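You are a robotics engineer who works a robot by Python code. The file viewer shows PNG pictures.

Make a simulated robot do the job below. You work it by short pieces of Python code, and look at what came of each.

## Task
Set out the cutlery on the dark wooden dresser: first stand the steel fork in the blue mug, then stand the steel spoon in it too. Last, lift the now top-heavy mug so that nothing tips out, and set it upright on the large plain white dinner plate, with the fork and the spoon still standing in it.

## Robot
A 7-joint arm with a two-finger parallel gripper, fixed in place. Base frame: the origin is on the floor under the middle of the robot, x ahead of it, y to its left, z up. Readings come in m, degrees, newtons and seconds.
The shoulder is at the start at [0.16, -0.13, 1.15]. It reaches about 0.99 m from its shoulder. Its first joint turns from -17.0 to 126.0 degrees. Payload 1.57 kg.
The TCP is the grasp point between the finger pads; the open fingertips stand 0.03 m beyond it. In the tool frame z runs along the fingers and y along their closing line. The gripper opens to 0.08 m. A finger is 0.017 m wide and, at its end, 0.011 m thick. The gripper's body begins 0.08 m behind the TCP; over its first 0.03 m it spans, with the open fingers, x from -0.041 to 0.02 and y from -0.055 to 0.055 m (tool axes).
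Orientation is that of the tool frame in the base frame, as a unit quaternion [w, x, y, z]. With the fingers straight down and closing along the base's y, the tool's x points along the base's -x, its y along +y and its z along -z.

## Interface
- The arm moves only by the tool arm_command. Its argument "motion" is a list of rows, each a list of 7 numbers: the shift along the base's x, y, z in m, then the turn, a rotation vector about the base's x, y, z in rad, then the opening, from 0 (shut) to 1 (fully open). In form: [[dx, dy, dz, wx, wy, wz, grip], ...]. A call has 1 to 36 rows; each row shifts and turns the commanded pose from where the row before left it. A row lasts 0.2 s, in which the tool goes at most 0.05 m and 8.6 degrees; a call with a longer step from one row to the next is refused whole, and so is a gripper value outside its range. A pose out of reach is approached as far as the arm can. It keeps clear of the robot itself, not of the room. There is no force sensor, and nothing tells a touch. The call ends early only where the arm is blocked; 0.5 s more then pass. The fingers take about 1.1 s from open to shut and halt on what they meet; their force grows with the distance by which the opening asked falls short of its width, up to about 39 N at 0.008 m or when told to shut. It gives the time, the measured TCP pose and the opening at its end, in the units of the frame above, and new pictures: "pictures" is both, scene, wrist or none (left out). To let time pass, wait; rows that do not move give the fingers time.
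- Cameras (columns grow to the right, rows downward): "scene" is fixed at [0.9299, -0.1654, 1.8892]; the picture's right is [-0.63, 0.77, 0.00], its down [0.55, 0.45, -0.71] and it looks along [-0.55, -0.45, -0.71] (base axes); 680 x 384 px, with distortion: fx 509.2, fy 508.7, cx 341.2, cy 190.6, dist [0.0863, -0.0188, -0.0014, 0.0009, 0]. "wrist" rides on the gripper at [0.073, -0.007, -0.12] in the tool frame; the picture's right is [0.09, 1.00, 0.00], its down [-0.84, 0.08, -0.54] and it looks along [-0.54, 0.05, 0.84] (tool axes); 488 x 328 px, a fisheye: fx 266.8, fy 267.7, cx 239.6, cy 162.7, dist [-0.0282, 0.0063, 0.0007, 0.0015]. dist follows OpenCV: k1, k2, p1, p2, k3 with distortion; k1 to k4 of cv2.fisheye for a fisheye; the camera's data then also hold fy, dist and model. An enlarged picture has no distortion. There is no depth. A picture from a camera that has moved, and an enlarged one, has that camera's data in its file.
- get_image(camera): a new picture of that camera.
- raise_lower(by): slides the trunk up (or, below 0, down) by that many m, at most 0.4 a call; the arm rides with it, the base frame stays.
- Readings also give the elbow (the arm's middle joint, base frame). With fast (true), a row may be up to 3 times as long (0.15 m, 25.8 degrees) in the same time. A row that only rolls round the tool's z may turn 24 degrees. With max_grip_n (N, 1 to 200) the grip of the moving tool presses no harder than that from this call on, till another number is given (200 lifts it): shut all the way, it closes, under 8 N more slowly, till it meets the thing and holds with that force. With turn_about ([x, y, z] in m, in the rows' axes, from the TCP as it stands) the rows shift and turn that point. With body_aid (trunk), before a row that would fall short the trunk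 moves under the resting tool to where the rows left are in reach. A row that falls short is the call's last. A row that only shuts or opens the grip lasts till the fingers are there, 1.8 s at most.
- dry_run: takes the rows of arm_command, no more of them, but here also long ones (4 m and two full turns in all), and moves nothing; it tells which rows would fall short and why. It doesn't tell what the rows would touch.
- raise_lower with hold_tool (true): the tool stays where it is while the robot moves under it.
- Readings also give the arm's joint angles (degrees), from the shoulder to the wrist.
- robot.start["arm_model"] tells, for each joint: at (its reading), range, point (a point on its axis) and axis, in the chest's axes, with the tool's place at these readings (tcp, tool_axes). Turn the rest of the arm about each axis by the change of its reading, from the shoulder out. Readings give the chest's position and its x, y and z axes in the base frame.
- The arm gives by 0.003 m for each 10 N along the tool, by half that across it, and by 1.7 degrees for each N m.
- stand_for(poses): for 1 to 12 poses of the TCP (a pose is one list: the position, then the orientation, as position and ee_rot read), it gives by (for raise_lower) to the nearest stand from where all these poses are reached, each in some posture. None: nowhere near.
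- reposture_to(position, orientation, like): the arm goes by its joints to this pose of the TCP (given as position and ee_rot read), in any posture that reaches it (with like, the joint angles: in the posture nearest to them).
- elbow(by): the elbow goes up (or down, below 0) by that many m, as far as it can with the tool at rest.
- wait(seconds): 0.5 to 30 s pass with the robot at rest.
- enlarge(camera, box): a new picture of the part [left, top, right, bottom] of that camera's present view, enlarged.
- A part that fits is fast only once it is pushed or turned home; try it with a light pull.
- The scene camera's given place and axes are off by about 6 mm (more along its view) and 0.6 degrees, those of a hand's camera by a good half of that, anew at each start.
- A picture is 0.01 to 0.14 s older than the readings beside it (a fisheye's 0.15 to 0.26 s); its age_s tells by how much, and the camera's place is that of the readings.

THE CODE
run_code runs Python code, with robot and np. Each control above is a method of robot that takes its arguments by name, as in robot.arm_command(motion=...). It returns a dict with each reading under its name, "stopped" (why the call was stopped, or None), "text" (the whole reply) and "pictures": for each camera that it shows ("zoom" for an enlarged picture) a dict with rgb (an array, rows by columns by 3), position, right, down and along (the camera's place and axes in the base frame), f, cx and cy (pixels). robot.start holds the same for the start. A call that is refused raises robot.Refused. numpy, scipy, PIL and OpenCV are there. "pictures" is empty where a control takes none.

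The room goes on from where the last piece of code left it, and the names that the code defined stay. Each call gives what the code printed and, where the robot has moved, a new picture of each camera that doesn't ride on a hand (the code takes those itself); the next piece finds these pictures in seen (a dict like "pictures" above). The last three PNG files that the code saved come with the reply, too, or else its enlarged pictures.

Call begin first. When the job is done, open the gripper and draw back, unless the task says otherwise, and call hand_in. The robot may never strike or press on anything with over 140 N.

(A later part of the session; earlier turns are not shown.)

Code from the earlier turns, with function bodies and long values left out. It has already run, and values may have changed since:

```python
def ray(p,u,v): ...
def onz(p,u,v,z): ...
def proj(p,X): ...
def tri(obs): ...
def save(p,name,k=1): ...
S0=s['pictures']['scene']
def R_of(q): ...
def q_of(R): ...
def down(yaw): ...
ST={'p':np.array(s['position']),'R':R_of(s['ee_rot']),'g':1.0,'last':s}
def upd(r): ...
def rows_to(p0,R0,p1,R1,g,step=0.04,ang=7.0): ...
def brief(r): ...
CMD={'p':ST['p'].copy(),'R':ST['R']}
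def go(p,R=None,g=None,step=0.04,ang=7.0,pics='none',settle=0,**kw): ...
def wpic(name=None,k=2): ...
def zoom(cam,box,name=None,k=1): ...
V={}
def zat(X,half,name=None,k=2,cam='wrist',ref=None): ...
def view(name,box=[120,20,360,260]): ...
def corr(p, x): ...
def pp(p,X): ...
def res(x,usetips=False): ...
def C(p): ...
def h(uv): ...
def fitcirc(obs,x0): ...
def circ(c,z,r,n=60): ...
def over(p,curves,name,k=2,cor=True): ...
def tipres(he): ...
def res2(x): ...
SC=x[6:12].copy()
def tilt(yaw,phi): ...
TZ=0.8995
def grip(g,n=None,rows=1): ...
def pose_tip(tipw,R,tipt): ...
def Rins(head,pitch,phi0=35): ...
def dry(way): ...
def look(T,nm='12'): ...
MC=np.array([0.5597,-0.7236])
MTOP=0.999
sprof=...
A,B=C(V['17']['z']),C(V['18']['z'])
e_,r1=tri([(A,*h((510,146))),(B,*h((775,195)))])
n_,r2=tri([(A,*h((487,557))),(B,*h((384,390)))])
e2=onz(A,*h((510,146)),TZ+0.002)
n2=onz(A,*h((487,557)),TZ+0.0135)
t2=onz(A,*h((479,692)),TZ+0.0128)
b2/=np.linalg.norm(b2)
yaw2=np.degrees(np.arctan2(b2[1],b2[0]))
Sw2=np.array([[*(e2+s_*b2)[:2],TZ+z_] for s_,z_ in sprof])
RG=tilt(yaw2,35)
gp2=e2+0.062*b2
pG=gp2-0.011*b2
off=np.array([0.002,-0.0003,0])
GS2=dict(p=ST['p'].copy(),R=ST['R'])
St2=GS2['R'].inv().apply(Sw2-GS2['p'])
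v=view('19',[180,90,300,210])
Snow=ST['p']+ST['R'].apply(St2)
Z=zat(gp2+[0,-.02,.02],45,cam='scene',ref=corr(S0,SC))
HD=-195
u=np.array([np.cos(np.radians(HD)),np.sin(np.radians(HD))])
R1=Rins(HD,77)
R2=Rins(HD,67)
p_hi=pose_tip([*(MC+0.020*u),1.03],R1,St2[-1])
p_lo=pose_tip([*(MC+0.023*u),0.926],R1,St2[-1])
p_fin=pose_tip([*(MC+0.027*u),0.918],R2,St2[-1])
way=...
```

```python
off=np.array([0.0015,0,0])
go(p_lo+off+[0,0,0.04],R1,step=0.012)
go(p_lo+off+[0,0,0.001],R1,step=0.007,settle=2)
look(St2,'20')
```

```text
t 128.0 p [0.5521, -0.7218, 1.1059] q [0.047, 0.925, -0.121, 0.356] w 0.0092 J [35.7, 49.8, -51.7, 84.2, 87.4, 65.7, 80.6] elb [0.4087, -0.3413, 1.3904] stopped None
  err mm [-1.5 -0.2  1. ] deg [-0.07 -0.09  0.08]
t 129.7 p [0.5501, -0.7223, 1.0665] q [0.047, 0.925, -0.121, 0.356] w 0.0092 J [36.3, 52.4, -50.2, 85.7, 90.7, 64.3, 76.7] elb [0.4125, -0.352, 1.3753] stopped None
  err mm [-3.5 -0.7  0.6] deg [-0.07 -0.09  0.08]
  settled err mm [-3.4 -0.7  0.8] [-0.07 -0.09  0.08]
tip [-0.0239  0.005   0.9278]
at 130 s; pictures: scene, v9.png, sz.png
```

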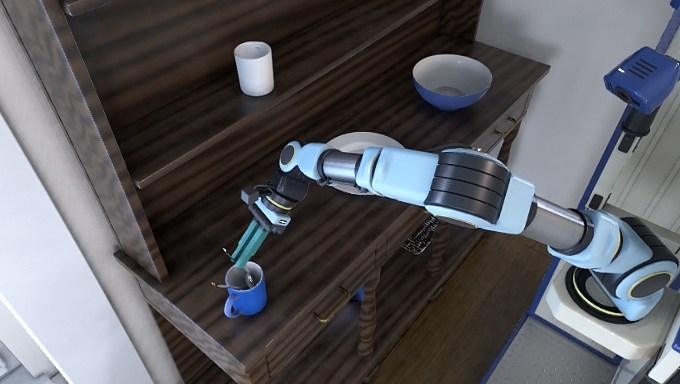

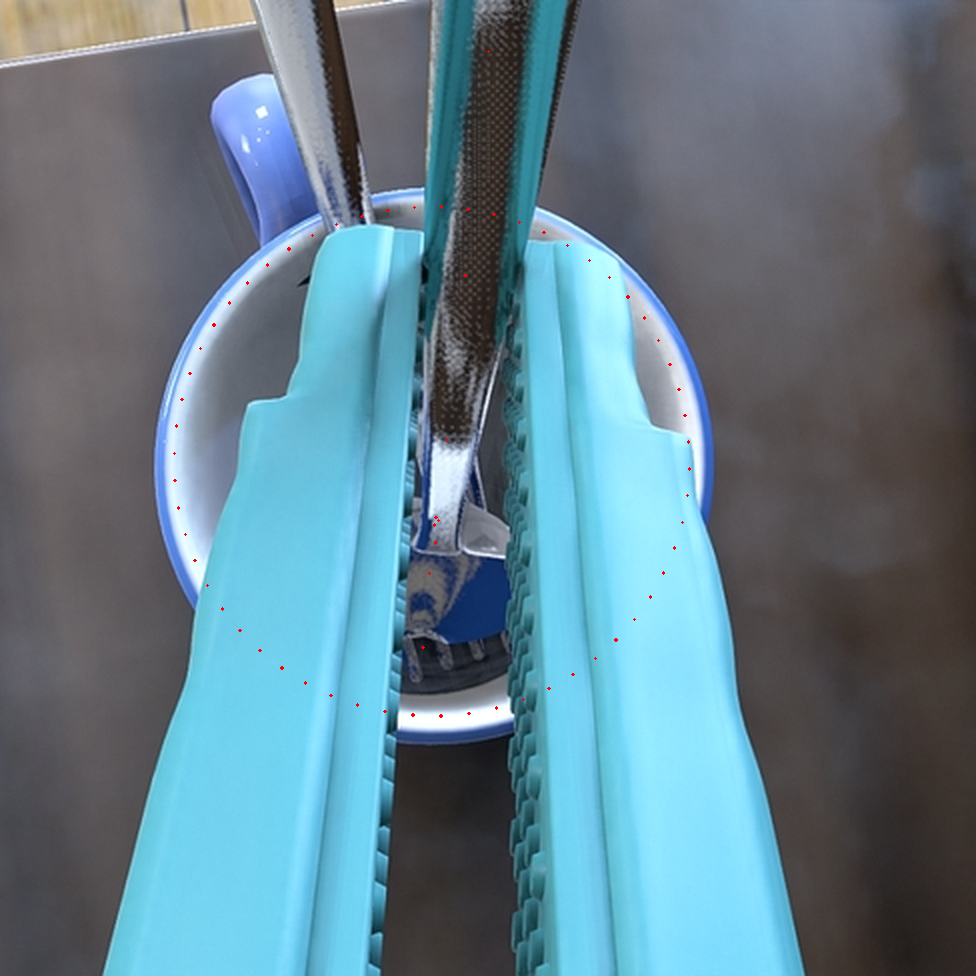

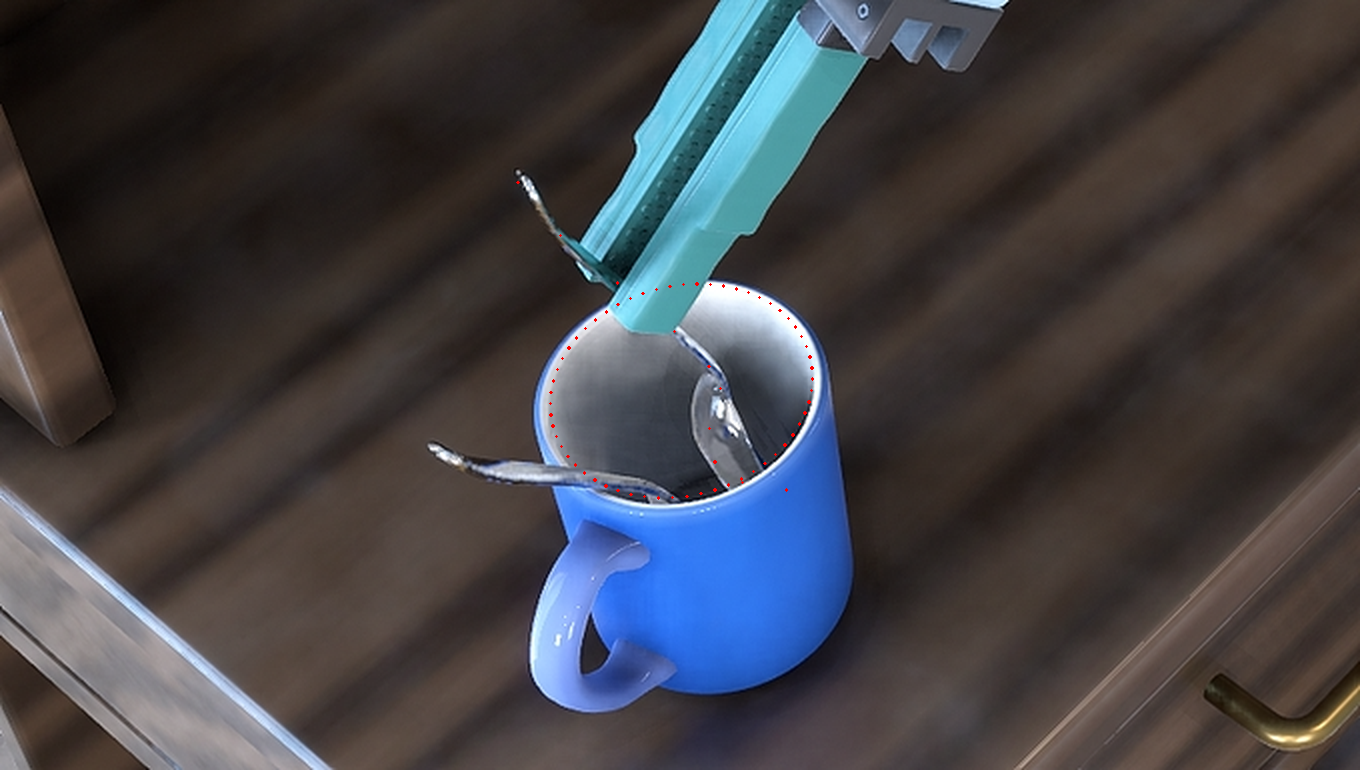

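```python
go(p_fin+[0.002,0,0.001],R2,step=0.004,ang=2,settle=2)
look(St2,'20')
```

```text
t 132.2 p [0.5721, -0.7279, 1.0542] q [0.034, 0.953, -0.123, 0.274] w 0.0092 J [34.3, 57.0, -53.2, 76.5, 80.8, 65.0, 89.9] elb [0.4319, -0.3498, 1.3485] stopped None
  err mm [-1.2 -1.2  1.1] deg [ 0.13 -0.1   0.33]
  settled err mm [-1.  -1.1  1.2] [ 0.11 -0.21  0.34]
tip [-0.0247  0.006   0.9201]
at 133 s; pictures: scene, v9.png, sz.png
```

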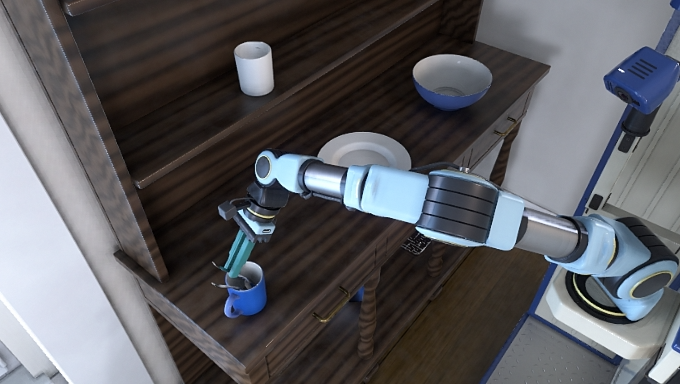

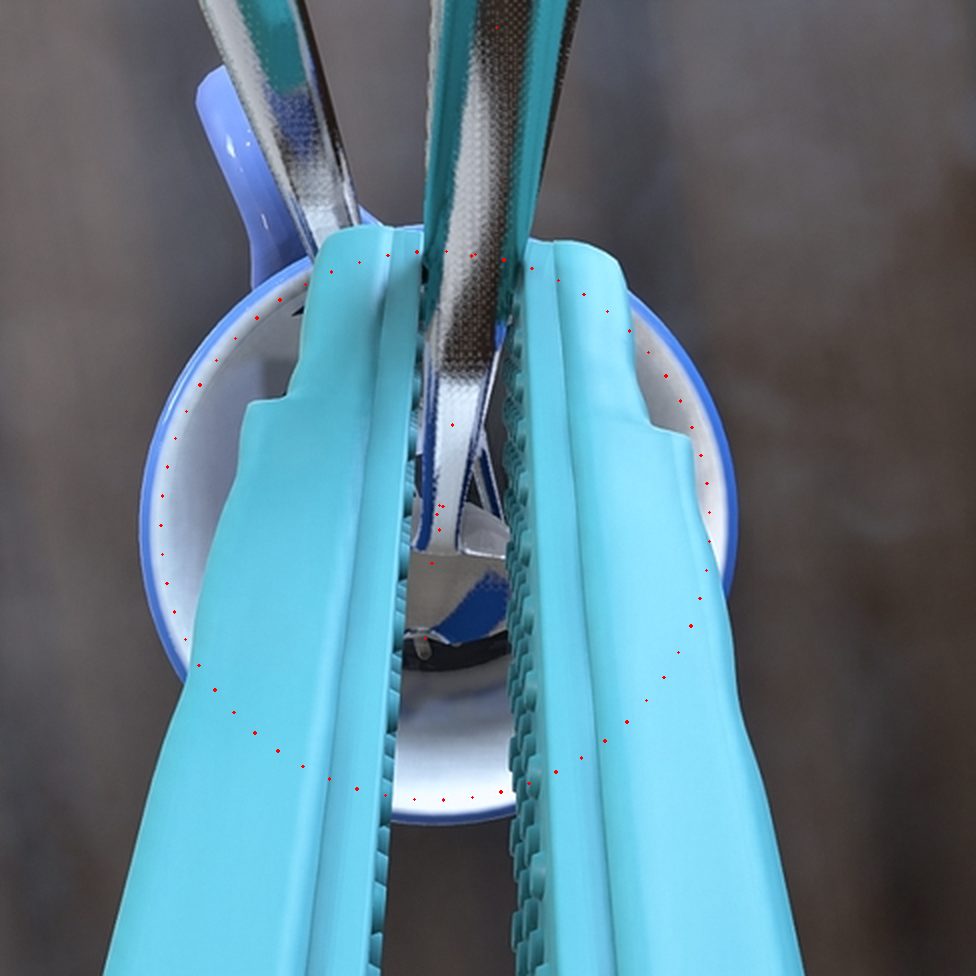

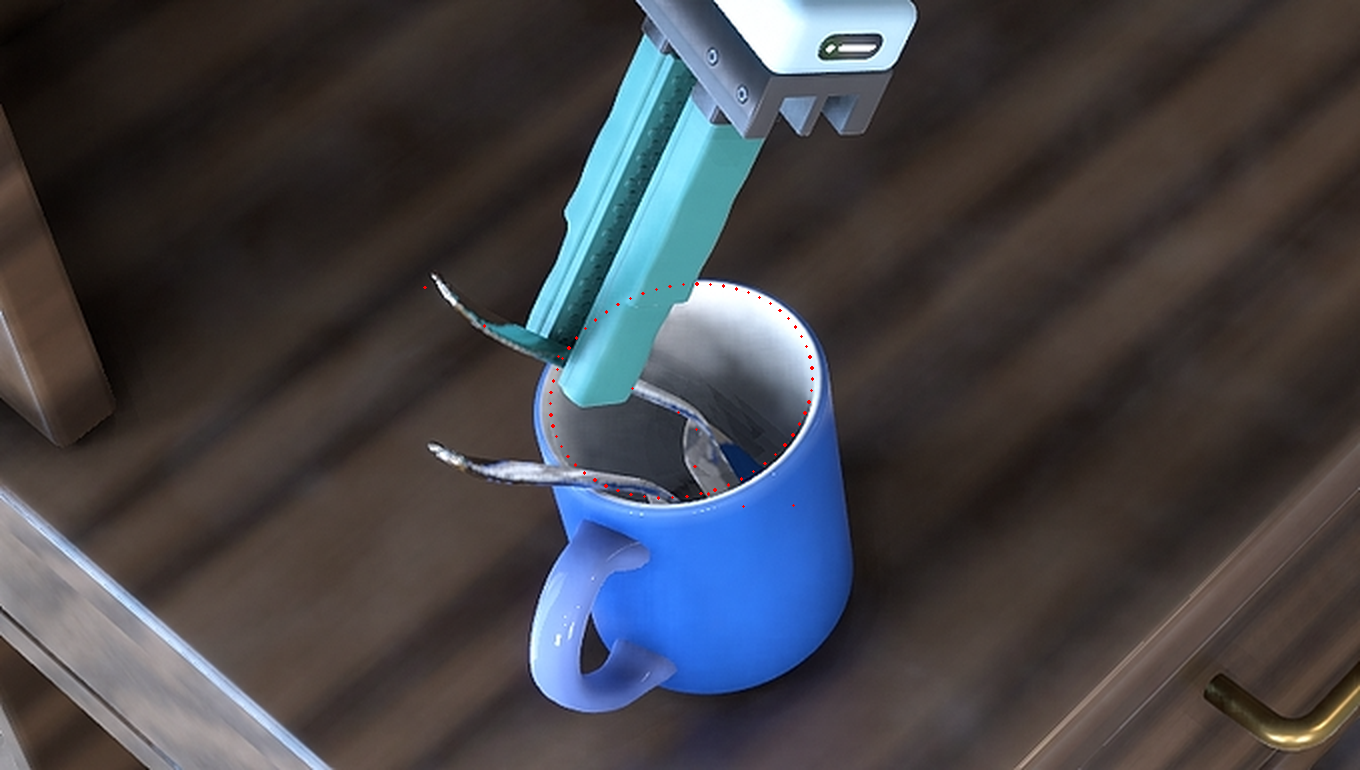

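```python
R3=Rins(HD,64.5)
p3=pose_tip([*(MC+0.028*u),0.916],R3,St2[-1])+[0.001,0.0005,0]
go(p3,R3,step=0.002,ang=1,settle=2)
print('tip',(ST['p']+ST['R'].apply(St2[-1])-[*MC,0]).round(4))
grip(0.16,rows=3);grip(0.26,rows=2)
z3=R3.as_matrix()[:,2]
go(CMD['p']-0.025*z3,step=0.005,settle=2)
Z=zat([*MC,1.0],50,cam='scene',ref=corr(S0,SC));over(Z,[circ(MC,MTOP,0.0355)],'sz.png',cor=SC)
v=view('20',[160,90,320,250]);save(v['z'],'v9.png',2)
```

```text
t 134.1 p [0.574, -0.7282, 1.0503] q [0.031, 0.958, -0.124, 0.255] w 0.0092 J [34.2, 58.2, -53.9, 74.0, 78.6, 65.8, 92.8] elb [0.4362, -0.3538, 1.3402] stopped None
  err mm [-3.  -0.7  2. ] deg [ 0.14 -0.33  0.31]
tip [-0.0283  0.0071  0.9178]
t 134.9 p [0.5738, -0.7279, 1.0503] q [0.03, 0.959, -0.124, 0.254] w 0.013 J [34.1, 58.2, -53.9, 74.1, 78.5, 65.8, 92.9] elb [0.4362, -0.3538, 1.3402] stopped None
t 135.7 p [0.5743, -0.7285, 1.0502] q [0.03, 0.959, -0.124, 0.254] w 0.021 J [34.2, 58.3, -53.9, 73.8, 78.5, 65.8, 93.0] elb [0.4358, -0.3561, 1.3397] stopped None
t 137.4 p [0.5638, -0.7244, 1.0713] q [0.03, 0.959, -0.124, 0.254] w 0.021 J [34.0, 55.8, -54.6, 75.3, 76.8, 66.9, 92.9] elb [0.4261, -0.3483, 1.3533] stopped None
  err mm [-1.3 -0.1  1.3] deg [ 0.27 -0.2   0.35]
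  settled err mm [-1.2  0.1  1.3] [ 0.27 -0.2   0.35]
at 138 s; pictures: scene, sz.png, v9.png
```

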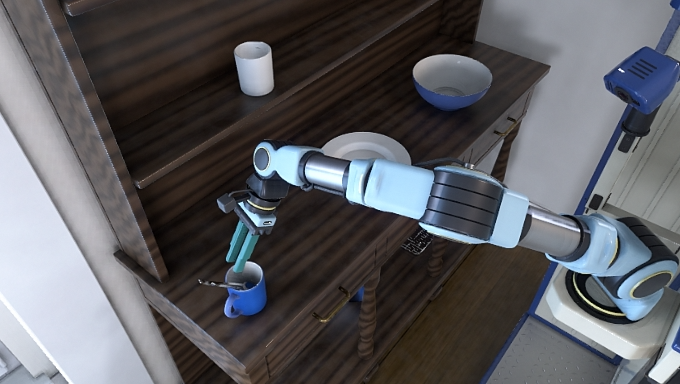

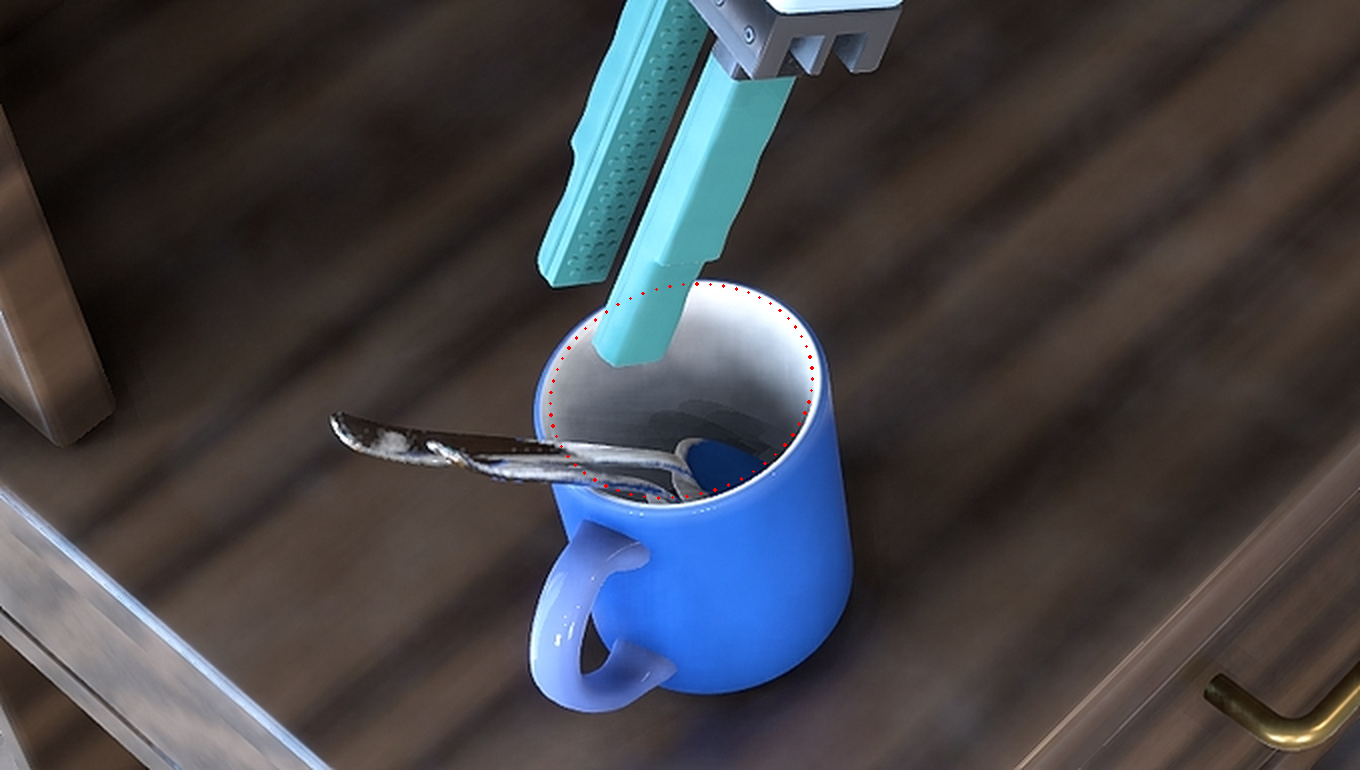

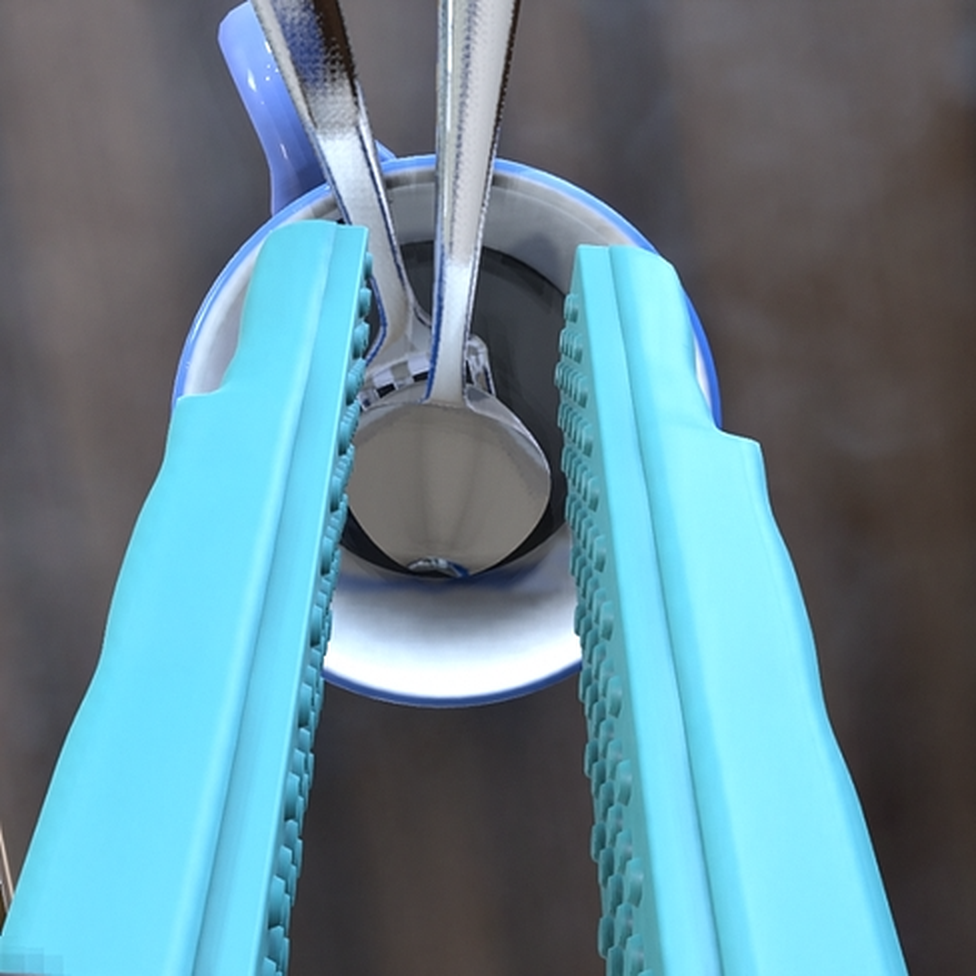

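```python
go(CMD['p']+[-0.03,0,0.06],step=0.015)
go([0.53,-0.73,1.16],down(-180),g=1.0,step=0.02,ang=5,settle=3)
v=view('21',[140,0,340,200]);save(v['z'],'v21.png',2)
go([0.565,-0.69,1.17],down(-95),step=0.02,ang=6)
v=view('22',[150,10,350,210]);save(v['z'],'v22.png',2)
go([0.06,-0.76,1.17],down(-90),step=0.04,ang=6)
v=view('23',[110,0,370,240]);save(v['z'],'v23.png',2)
```

```text
t 139.5 p [0.5317, -0.7264, 1.1308] q [0.03, 0.959, -0.124, 0.254] w 0.021 J [34.7, 51.2, -57.8, 75.2, 73.4, 71.9, 93.9] elb [0.4103, -0.3431, 1.3825] stopped None
  err mm [-3.4 -2.1  0.8] deg [ 0.27 -0.2   0.35]
t 141.6 p [0.5277, -0.7297, 1.1597] q [-0.003, 1.0, 0.0, 0.0] w 0.0797 J [41.5, 61.9, -62.2, 39.1, 51.8, 96.4, 104.3] elb [0.4108, -0.3985, 1.3247] stopped None
  err mm [-2.3  0.3 -0.3] deg [ 0.34  0.   -0.  ]
  settled err mm [-2.2  0.4 -0.3] [ 0.34  0.   -0.  ]
t 145.7 p [0.5632, -0.6913, 1.1702] q [-0.005, 0.734, 0.679, -0.001] w 0.0797 J [36.5, 56.8, -53.9, 44.3, 42.3, 93.1, 23.5] elb [0.4235, -0.367, 1.3517] stopped None
  err mm [-1.8 -1.3  0.2] deg [0.35 0.47 0.54]
  settled err mm [-1.8 -1.3  0. ] [0.35 0.47 0.54]
t 149.3 p [0.0572, -0.7608, 1.1717] q [-0.003, 0.705, 0.709, 0.0] w 0.0797 J [72.9, 48.2, -55.2, 64.6, 37.7, 84.3, -31.4] elb [0.2214, -0.4396, 1.4006] stopped None
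  err mm [-2.8 -0.8  1.7] deg [0.24 0.24 0.32]
  settled err mm [-2.9 -0.7  1.9] [0.08 0.24 0.32]
at 150 s; pictures: scene, v21.png, v22.png, v23.png
```

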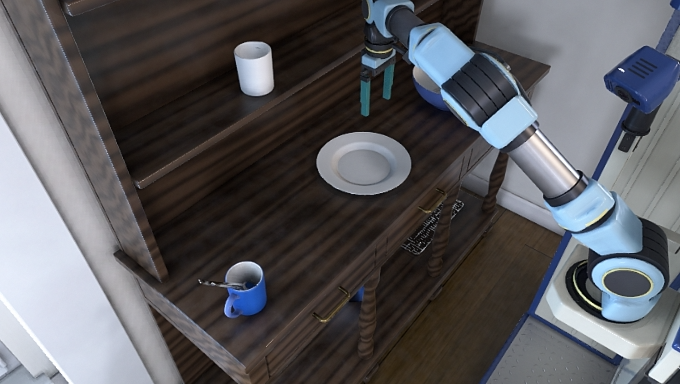

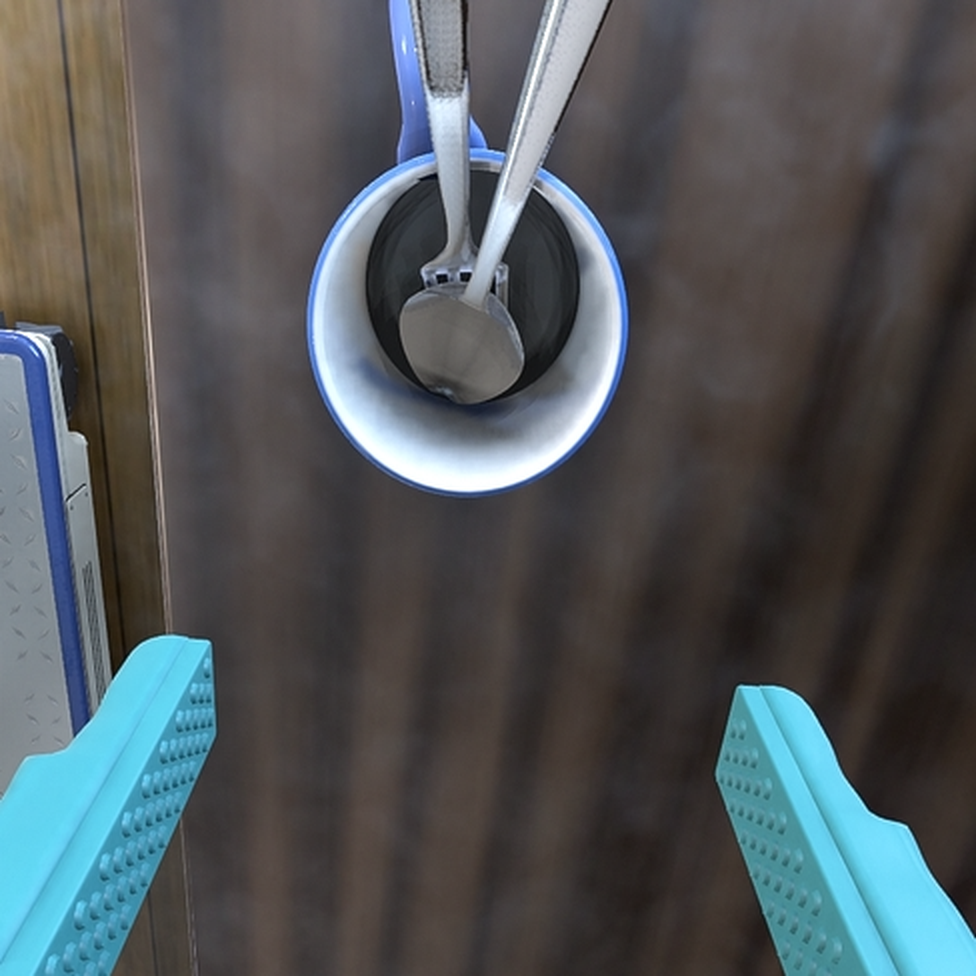

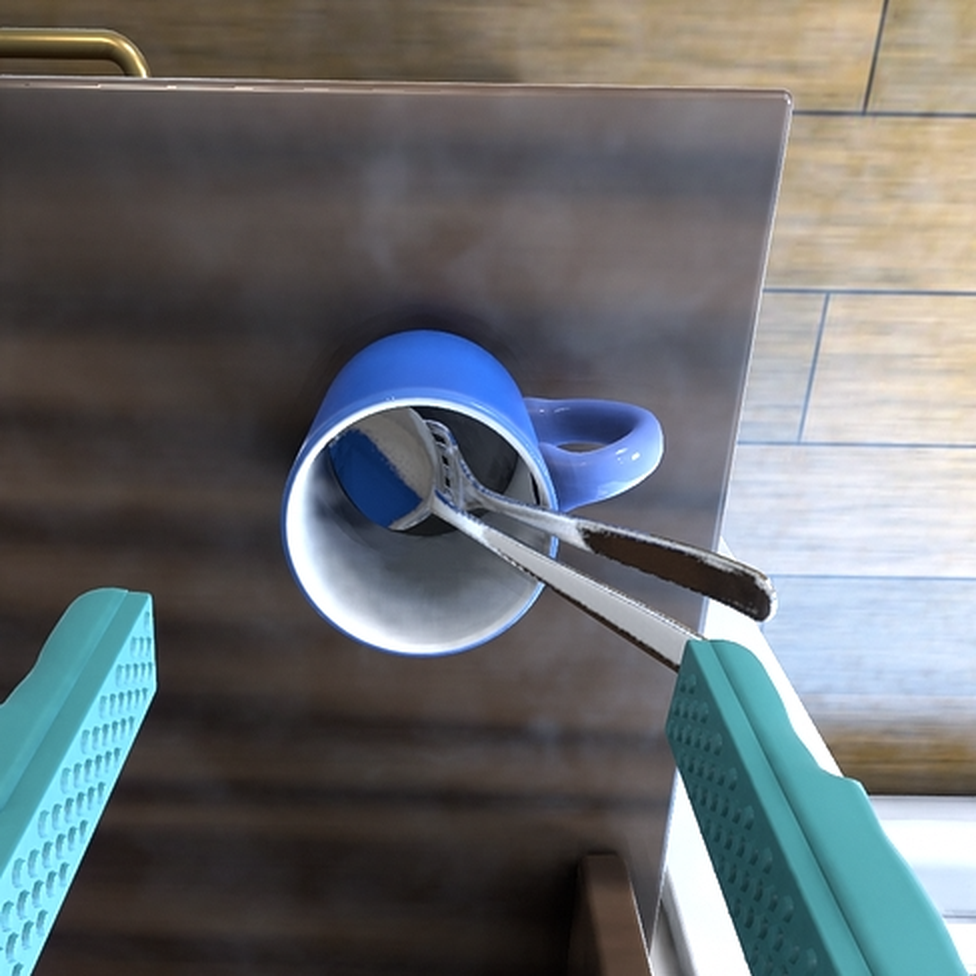

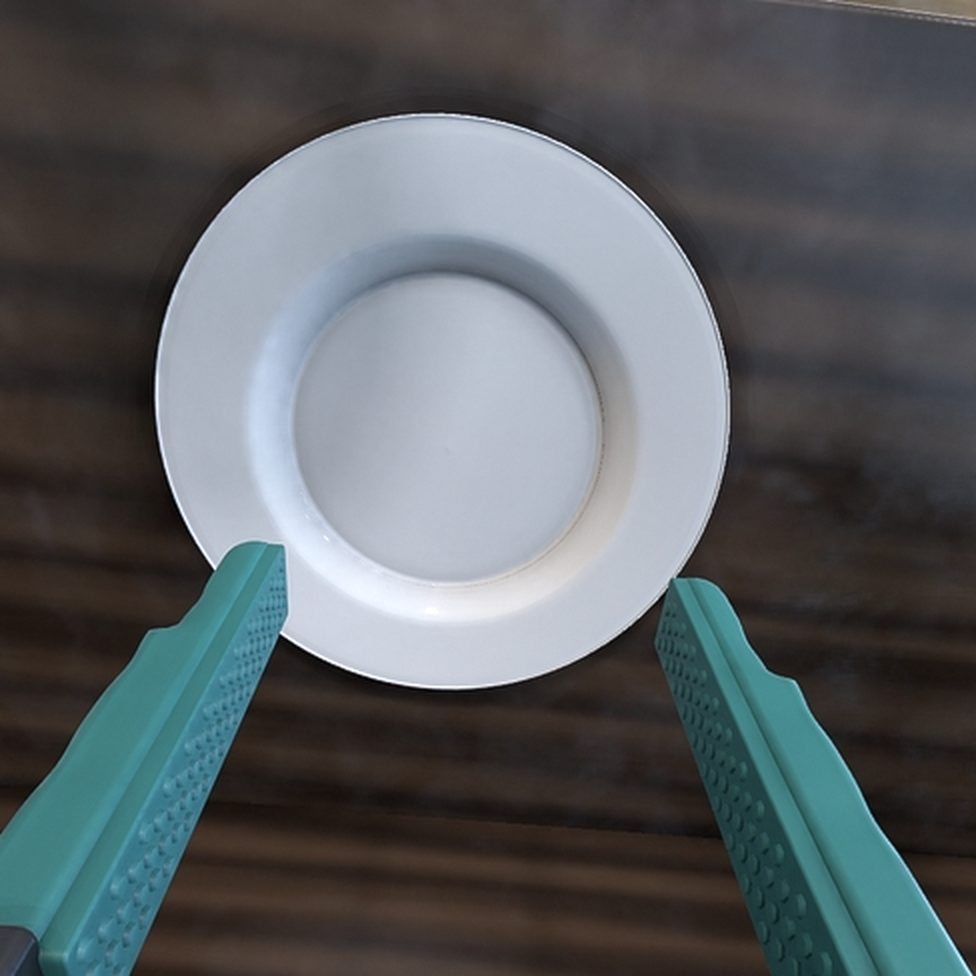

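```python
go([0.20,-0.78,1.05],down(-175),step=0.03,ang=7)
v=view('24',[140,60,360,280]);save(v['z'],'v24.png',2)
go([0.05,-0.66,1.04],down(-90),step=0.03,ang=7)
v=view('25',[130,60,350,280]);save(v['z'],'v25.png',2)
Z=zoom('scene',[330,265,390,325],'sz.png',1)
```

```text
t 152.9 p [0.1995, -0.7798, 1.0532] q [-0.002, 0.999, 0.046, 0.003] w 0.0797 J [56.1, 62.0, -65.5, 71.2, 55.3, 79.1, 57.2] elb [0.3345, -0.4522, 1.3243] stopped None
  err mm [-0.5  0.2  3.2] deg [ 0.24 -0.33  0.27]
  settled err mm [-0.3  0.3  3.4] [ 0.24 -0.33  0.39]
t 156.5 p [0.0484, -0.6597, 1.0406] q [-0.002, 0.705, 0.709, 0.001] w 0.0797 J [65.4, 43.8, -53.9, 99.1, 40.5, 59.0, -44.4] elb [0.2552, -0.4125, 1.4223] stopped None
  err mm [-1.6  0.3  0.6] deg [0.24 0.08 0.32]
  settled err mm [-1.6  0.2  0.6] [0.24 0.08 0.32]
at 157 s; pictures: scene, v24.png, v25.png, sz.png
```

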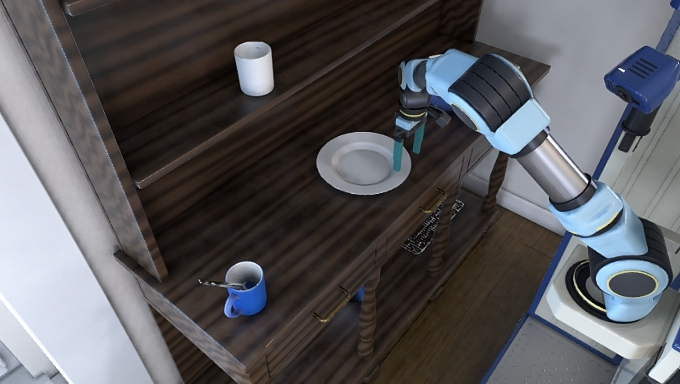

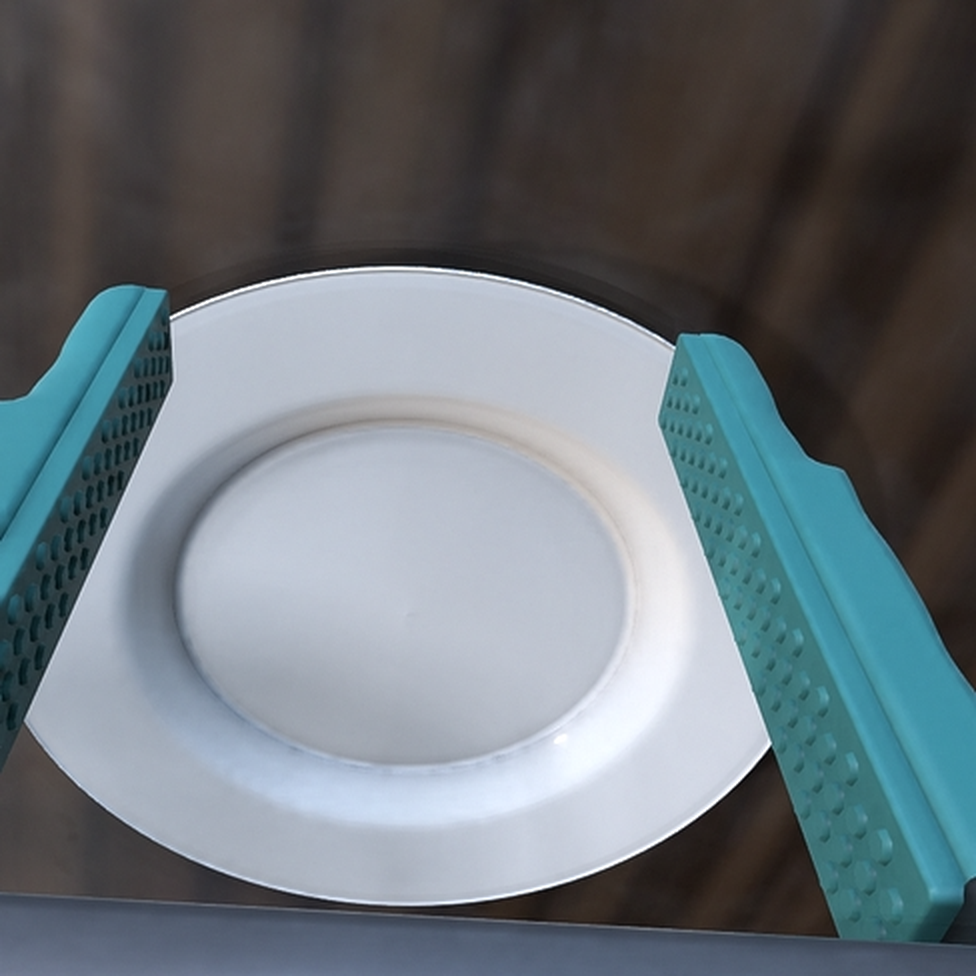

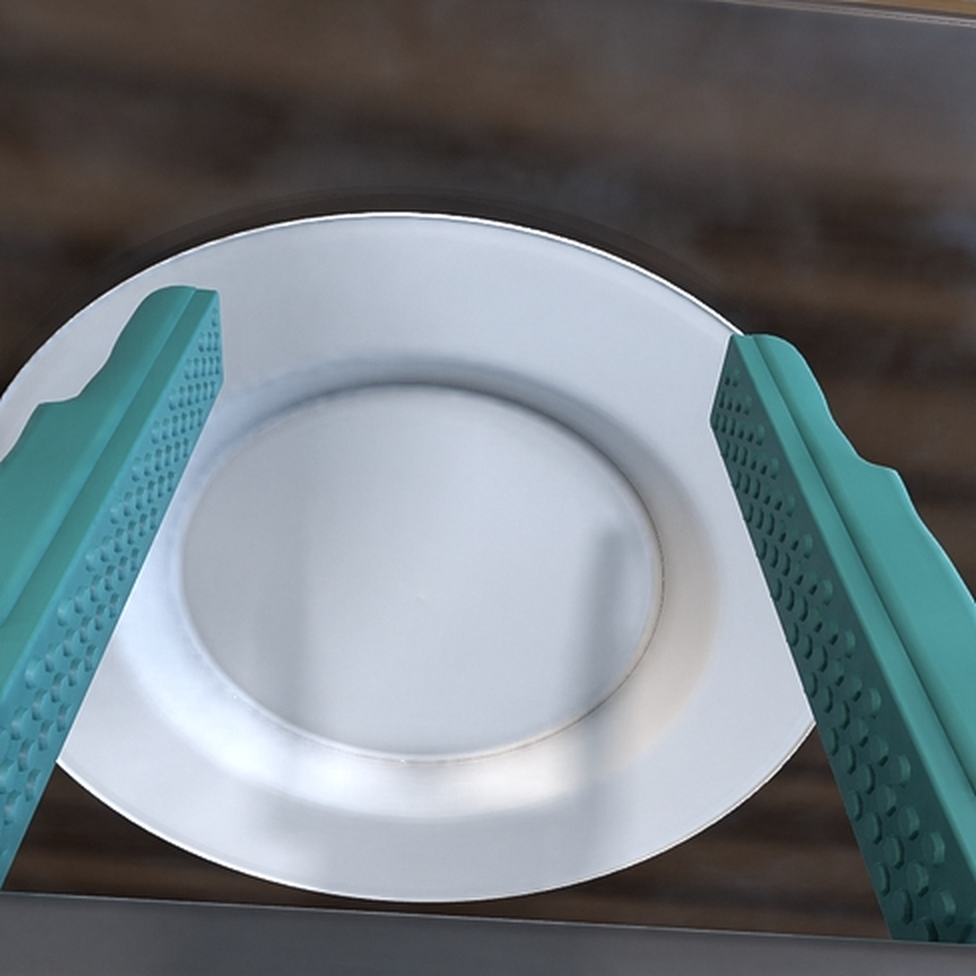

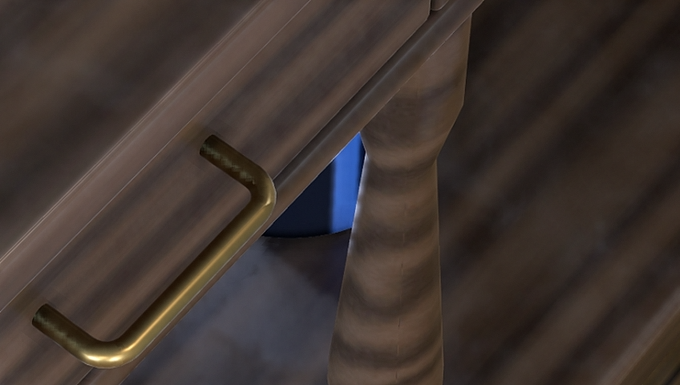

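```python
print(tri([(C(V['23']['z']),*h((447,451))),(C(V['24']['z']),*h((409,615))),(C(V['25']['z']),*h((418,599)))]))
well={'23':[(293,425),(440,270),(603,425),(450,584),(340,312),(560,542)],'24':[(176,600),(400,424),(634,600),(410,766),(250,727),(560,468)],'25':[(182,570),(410,383),(663,570),(430,759),(580,436),(260,713)]}
obs=[(C(V[n]['z']),h(uv)) for n,l in well.items() for uv in l]
xw,f=fitcirc(obs,[0.04,-0.8,0.91,0.07]);print(xw.round(4),(f*1000).round(1))
prim={'23':[(155,395),(435,112),(730,410),(450,689),(645,200),(240,195)],'24':[(400,266),(410,906),(25,718),(770,748),(600,307)],'25':[(390,212),(440,902),(57,765),(812,727),(700,305)]}
obs=[(C(V[n]['z']),h(uv)) for n,l in prim.items() for uv in l]
xp,f=fitcirc(obs,[0.04,-0.8,0.92,0.13]);print(xp.round(4),(f*1000).round(1))
rim3={'21':[(306,320),(470,497),(630,320),(350,447),(590,443),(375,180),(570,183)],'22':[(281,525),(420,658),(330,627),(505,630),(420,394)]}
obs=[(C(V[n]['z']),h(uv)) for n,l in rim3.items() for uv in l]
xm3,f=fitcirc(obs,[0.56,-0.73,1.0,0.04]);print(xm3.round(4),(f*1000).round(1))
X,e=tri([(C(V['21']['z']),*h((474,301))),(C(V['22']['z']),*h((434,503)))]);print('spoon neck',(X-[*MC,0]).round(4),e)
```

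```text
(array([ 0.04235267, -0.80149847,  0.90560021]), [0.0009233829457026834, 0.000763515292465703, 0.0003315168443862133])
[ 0.0429 -0.7988  0.9068  0.0768] [-0.5  2.4  0.6 -1.7  1.2  0.3 -1.7 -2.1  2.2 -1.5  1.3  1.  -1.5 -0.2
 -0.1 -0.7 -0.7  1.6]
[ 0.0416 -0.7995  0.9245  0.1339] [ 0.8  1.8  1.6 -1.7  2.6  0.1 -0.6  0.  -2.4  1.  -0.1 -1.6 -0.8  1.1
 -0.2 -1.8]
[ 0.56   -0.7251  0.9918  0.0403] [ 0.2  0.1  0.3  1.3  1.  -0.4  0.7 -1.  -0.6 -0.6 -0.2 -0.7]
spoon neck [ 0.0048 -0.0021  0.9618] [8.598657567270577e-05, 8.598657567265442e-05]
at 157 s; pictures: none, as the robot has not moved
```

```python
PC=np.array([0.042,-0.7995])
RM=down(-90)
pM=np.array([MC[0]-0.0378,MC[1]-0.0003,0.997])
pP=np.array([PC[0]-0.0378,PC[1]+0.002,0.997+0.0075])
dry([([0.25,-0.70,1.10],RM),([0.48,-0.72,1.10],RM),(pM+[0,0,.06],RM),(pM,RM),(pM+[0,0,.06],RM),(pP+[0,0,.053],RM),(pP,RM)])
go([0.25,-0.70,1.10],RM,g=0.28)
go([0.47,-0.72,1.09],RM)
go(pM+[0.0015,0,.042],RM,step=0.012,settle=2)
v=view('26',[150,50,350,250]);over(v['z'],[circ(MC,MTOP,0.039)],'v9.png')
Z=zat([*MC,1.0],50,cam='scene',ref=corr(S0,SC));over(Z,[circ(MC,MTOP,0.039)],'sz.png',cor=SC)
```

```text
every row is in reach
t 158.8 p [0.2492, -0.6988, 1.1027] q [-0.004, 0.705, 0.709, 0.001] w 0.0255 J [46.5, 43.9, -56.2, 87.6, 37.6, 69.5, -19.3] elb [0.3406, -0.3657, 1.4228] stopped None
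  err mm [-0.8  1.2  2.7] deg [0.41 0.24 0.32]
t 160.5 p [0.4687, -0.7202, 1.0917] q [-0.002, 0.705, 0.709, -0.003] w 0.0222 J [38.4, 55.2, -52.2, 63.9, 41.1, 78.4, 4.9] elb [0.4119, -0.3691, 1.362] stopped None
  err mm [-1.3 -0.2  1.7] deg [-0.08  0.41  0.32]
t 162.5 p [0.5225, -0.7247, 1.04] q [-0.001, 0.705, 0.709, -0.002] w 0.0222 J [37.9, 62.1, -50.6, 57.1, 44.2, 77.5, 10.0] elb [0.4331, -0.3815, 1.3146] stopped None
  err mm [-0.9 -0.8  1. ] deg [-0.08  0.24  0.32]
  settled err mm [-0.9 -0.8  1.1] [-0.08  0.24  0.32]
at 163 s; pictures: scene, v9.png, sz.png
```

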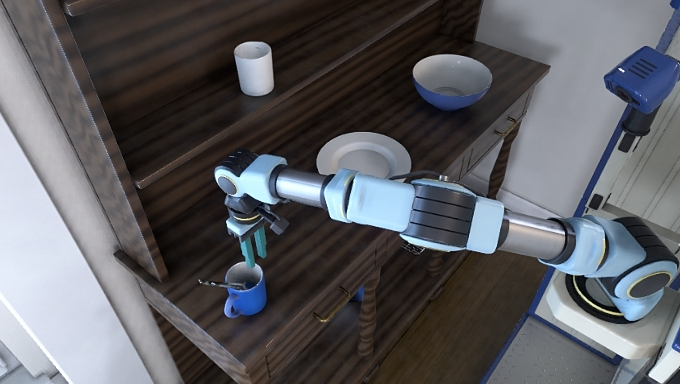

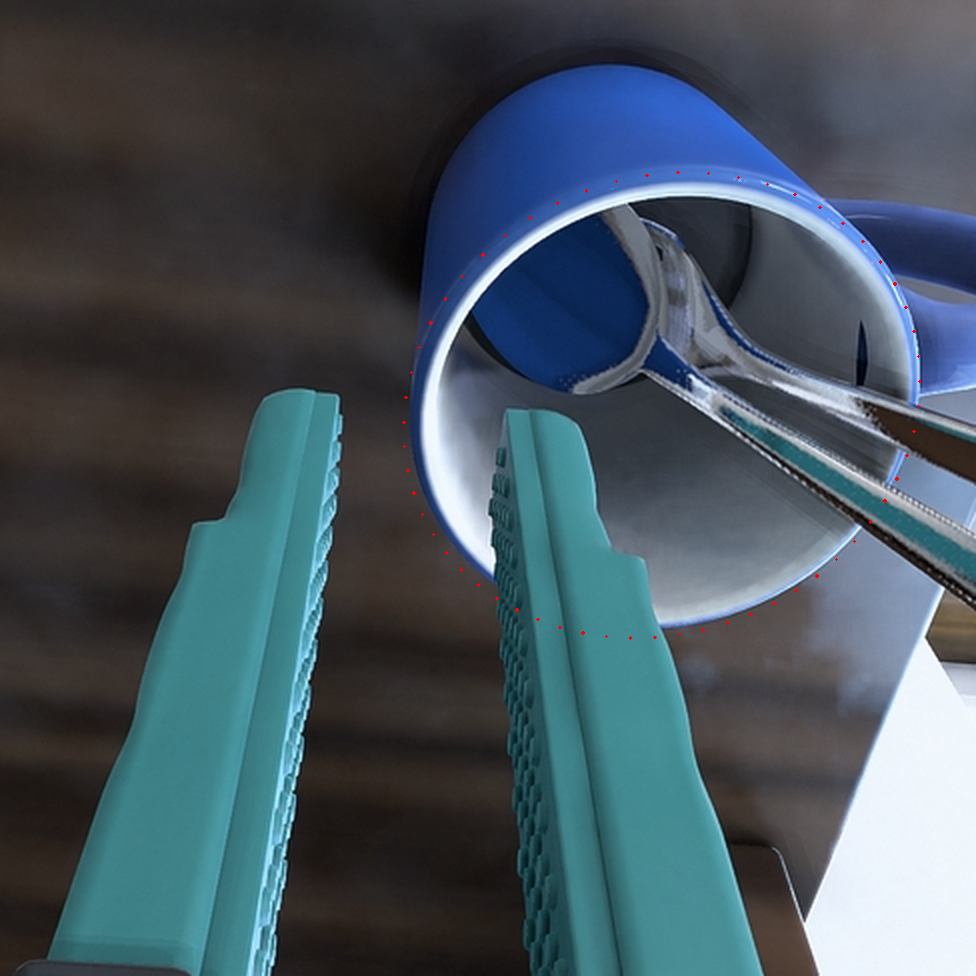

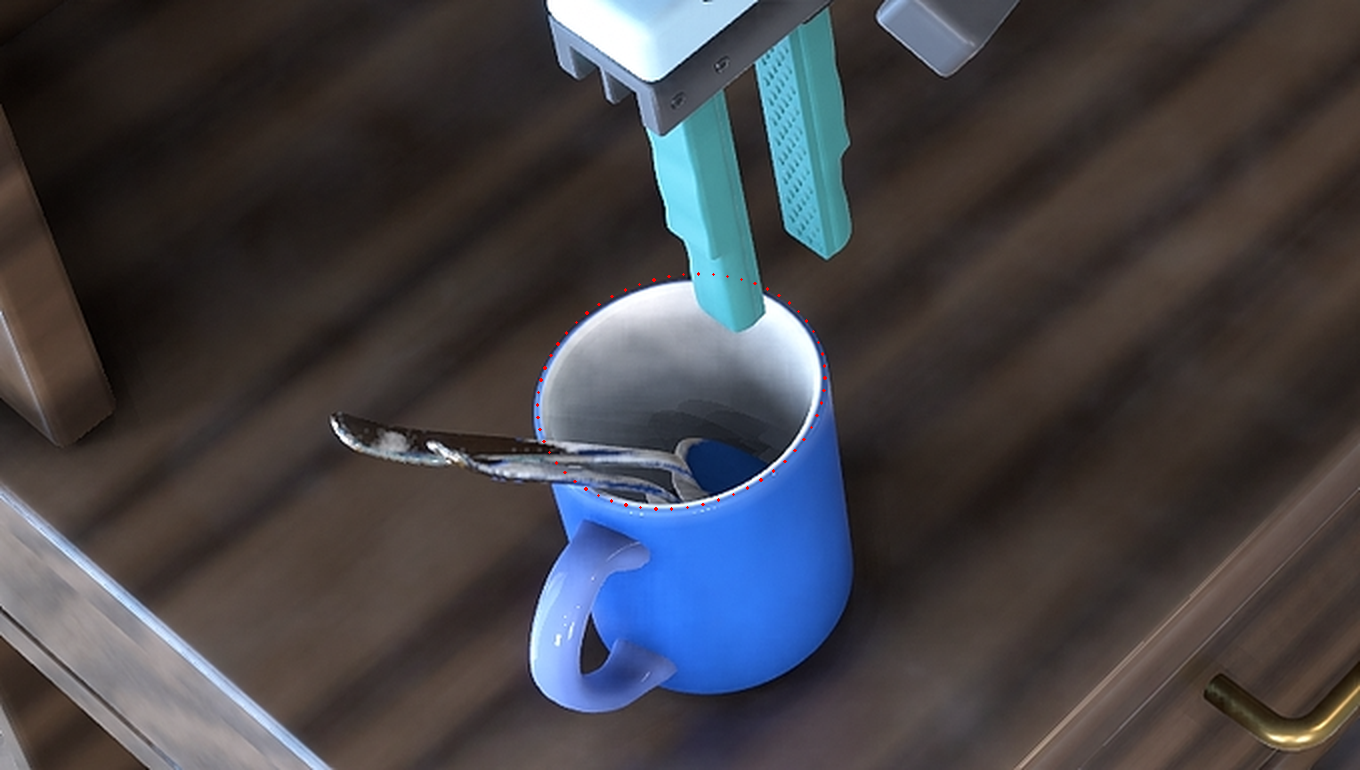

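```python
pM=np.array([0.5238,-0.7232,0.993])
go(pM,RM,step=0.007,settle=2)
grip(0.16,rows=2)
v=view('26',[180,110,320,250]);save(v['z'],'v9.png',2)
Z=zat([*MC,1.0],50,cam='scene',ref=corr(S0,SC));over(Z,[circ(MC,MTOP,0.039)],'sz.png',cor=SC)
```

```text
t 165.0 p [0.522, -0.7228, 0.9942] q [-0.002, 0.705, 0.709, -0.002] w 0.0222 J [37.9, 64.6, -48.7, 59.4, 45.0, 72.8, 9.2] elb [0.4384, -0.3829, 1.2977] stopped None
  err mm [-1.8  0.4  1.2] deg [-0.    0.32  0.32]
t 166.3 p [0.5221, -0.7226, 0.9942] q [-0.002, 0.705, 0.709, -0.002] w 0.0125 J [37.9, 64.7, -48.7, 59.3, 45.0, 73.0, 9.3] elb [0.4384, -0.3829, 1.2977] stopped None
  settled err mm [-1.7  0.6  1.2] [-0.    0.32  0.32]
at 167 s; pictures: scene, v9.png, sz.png
```

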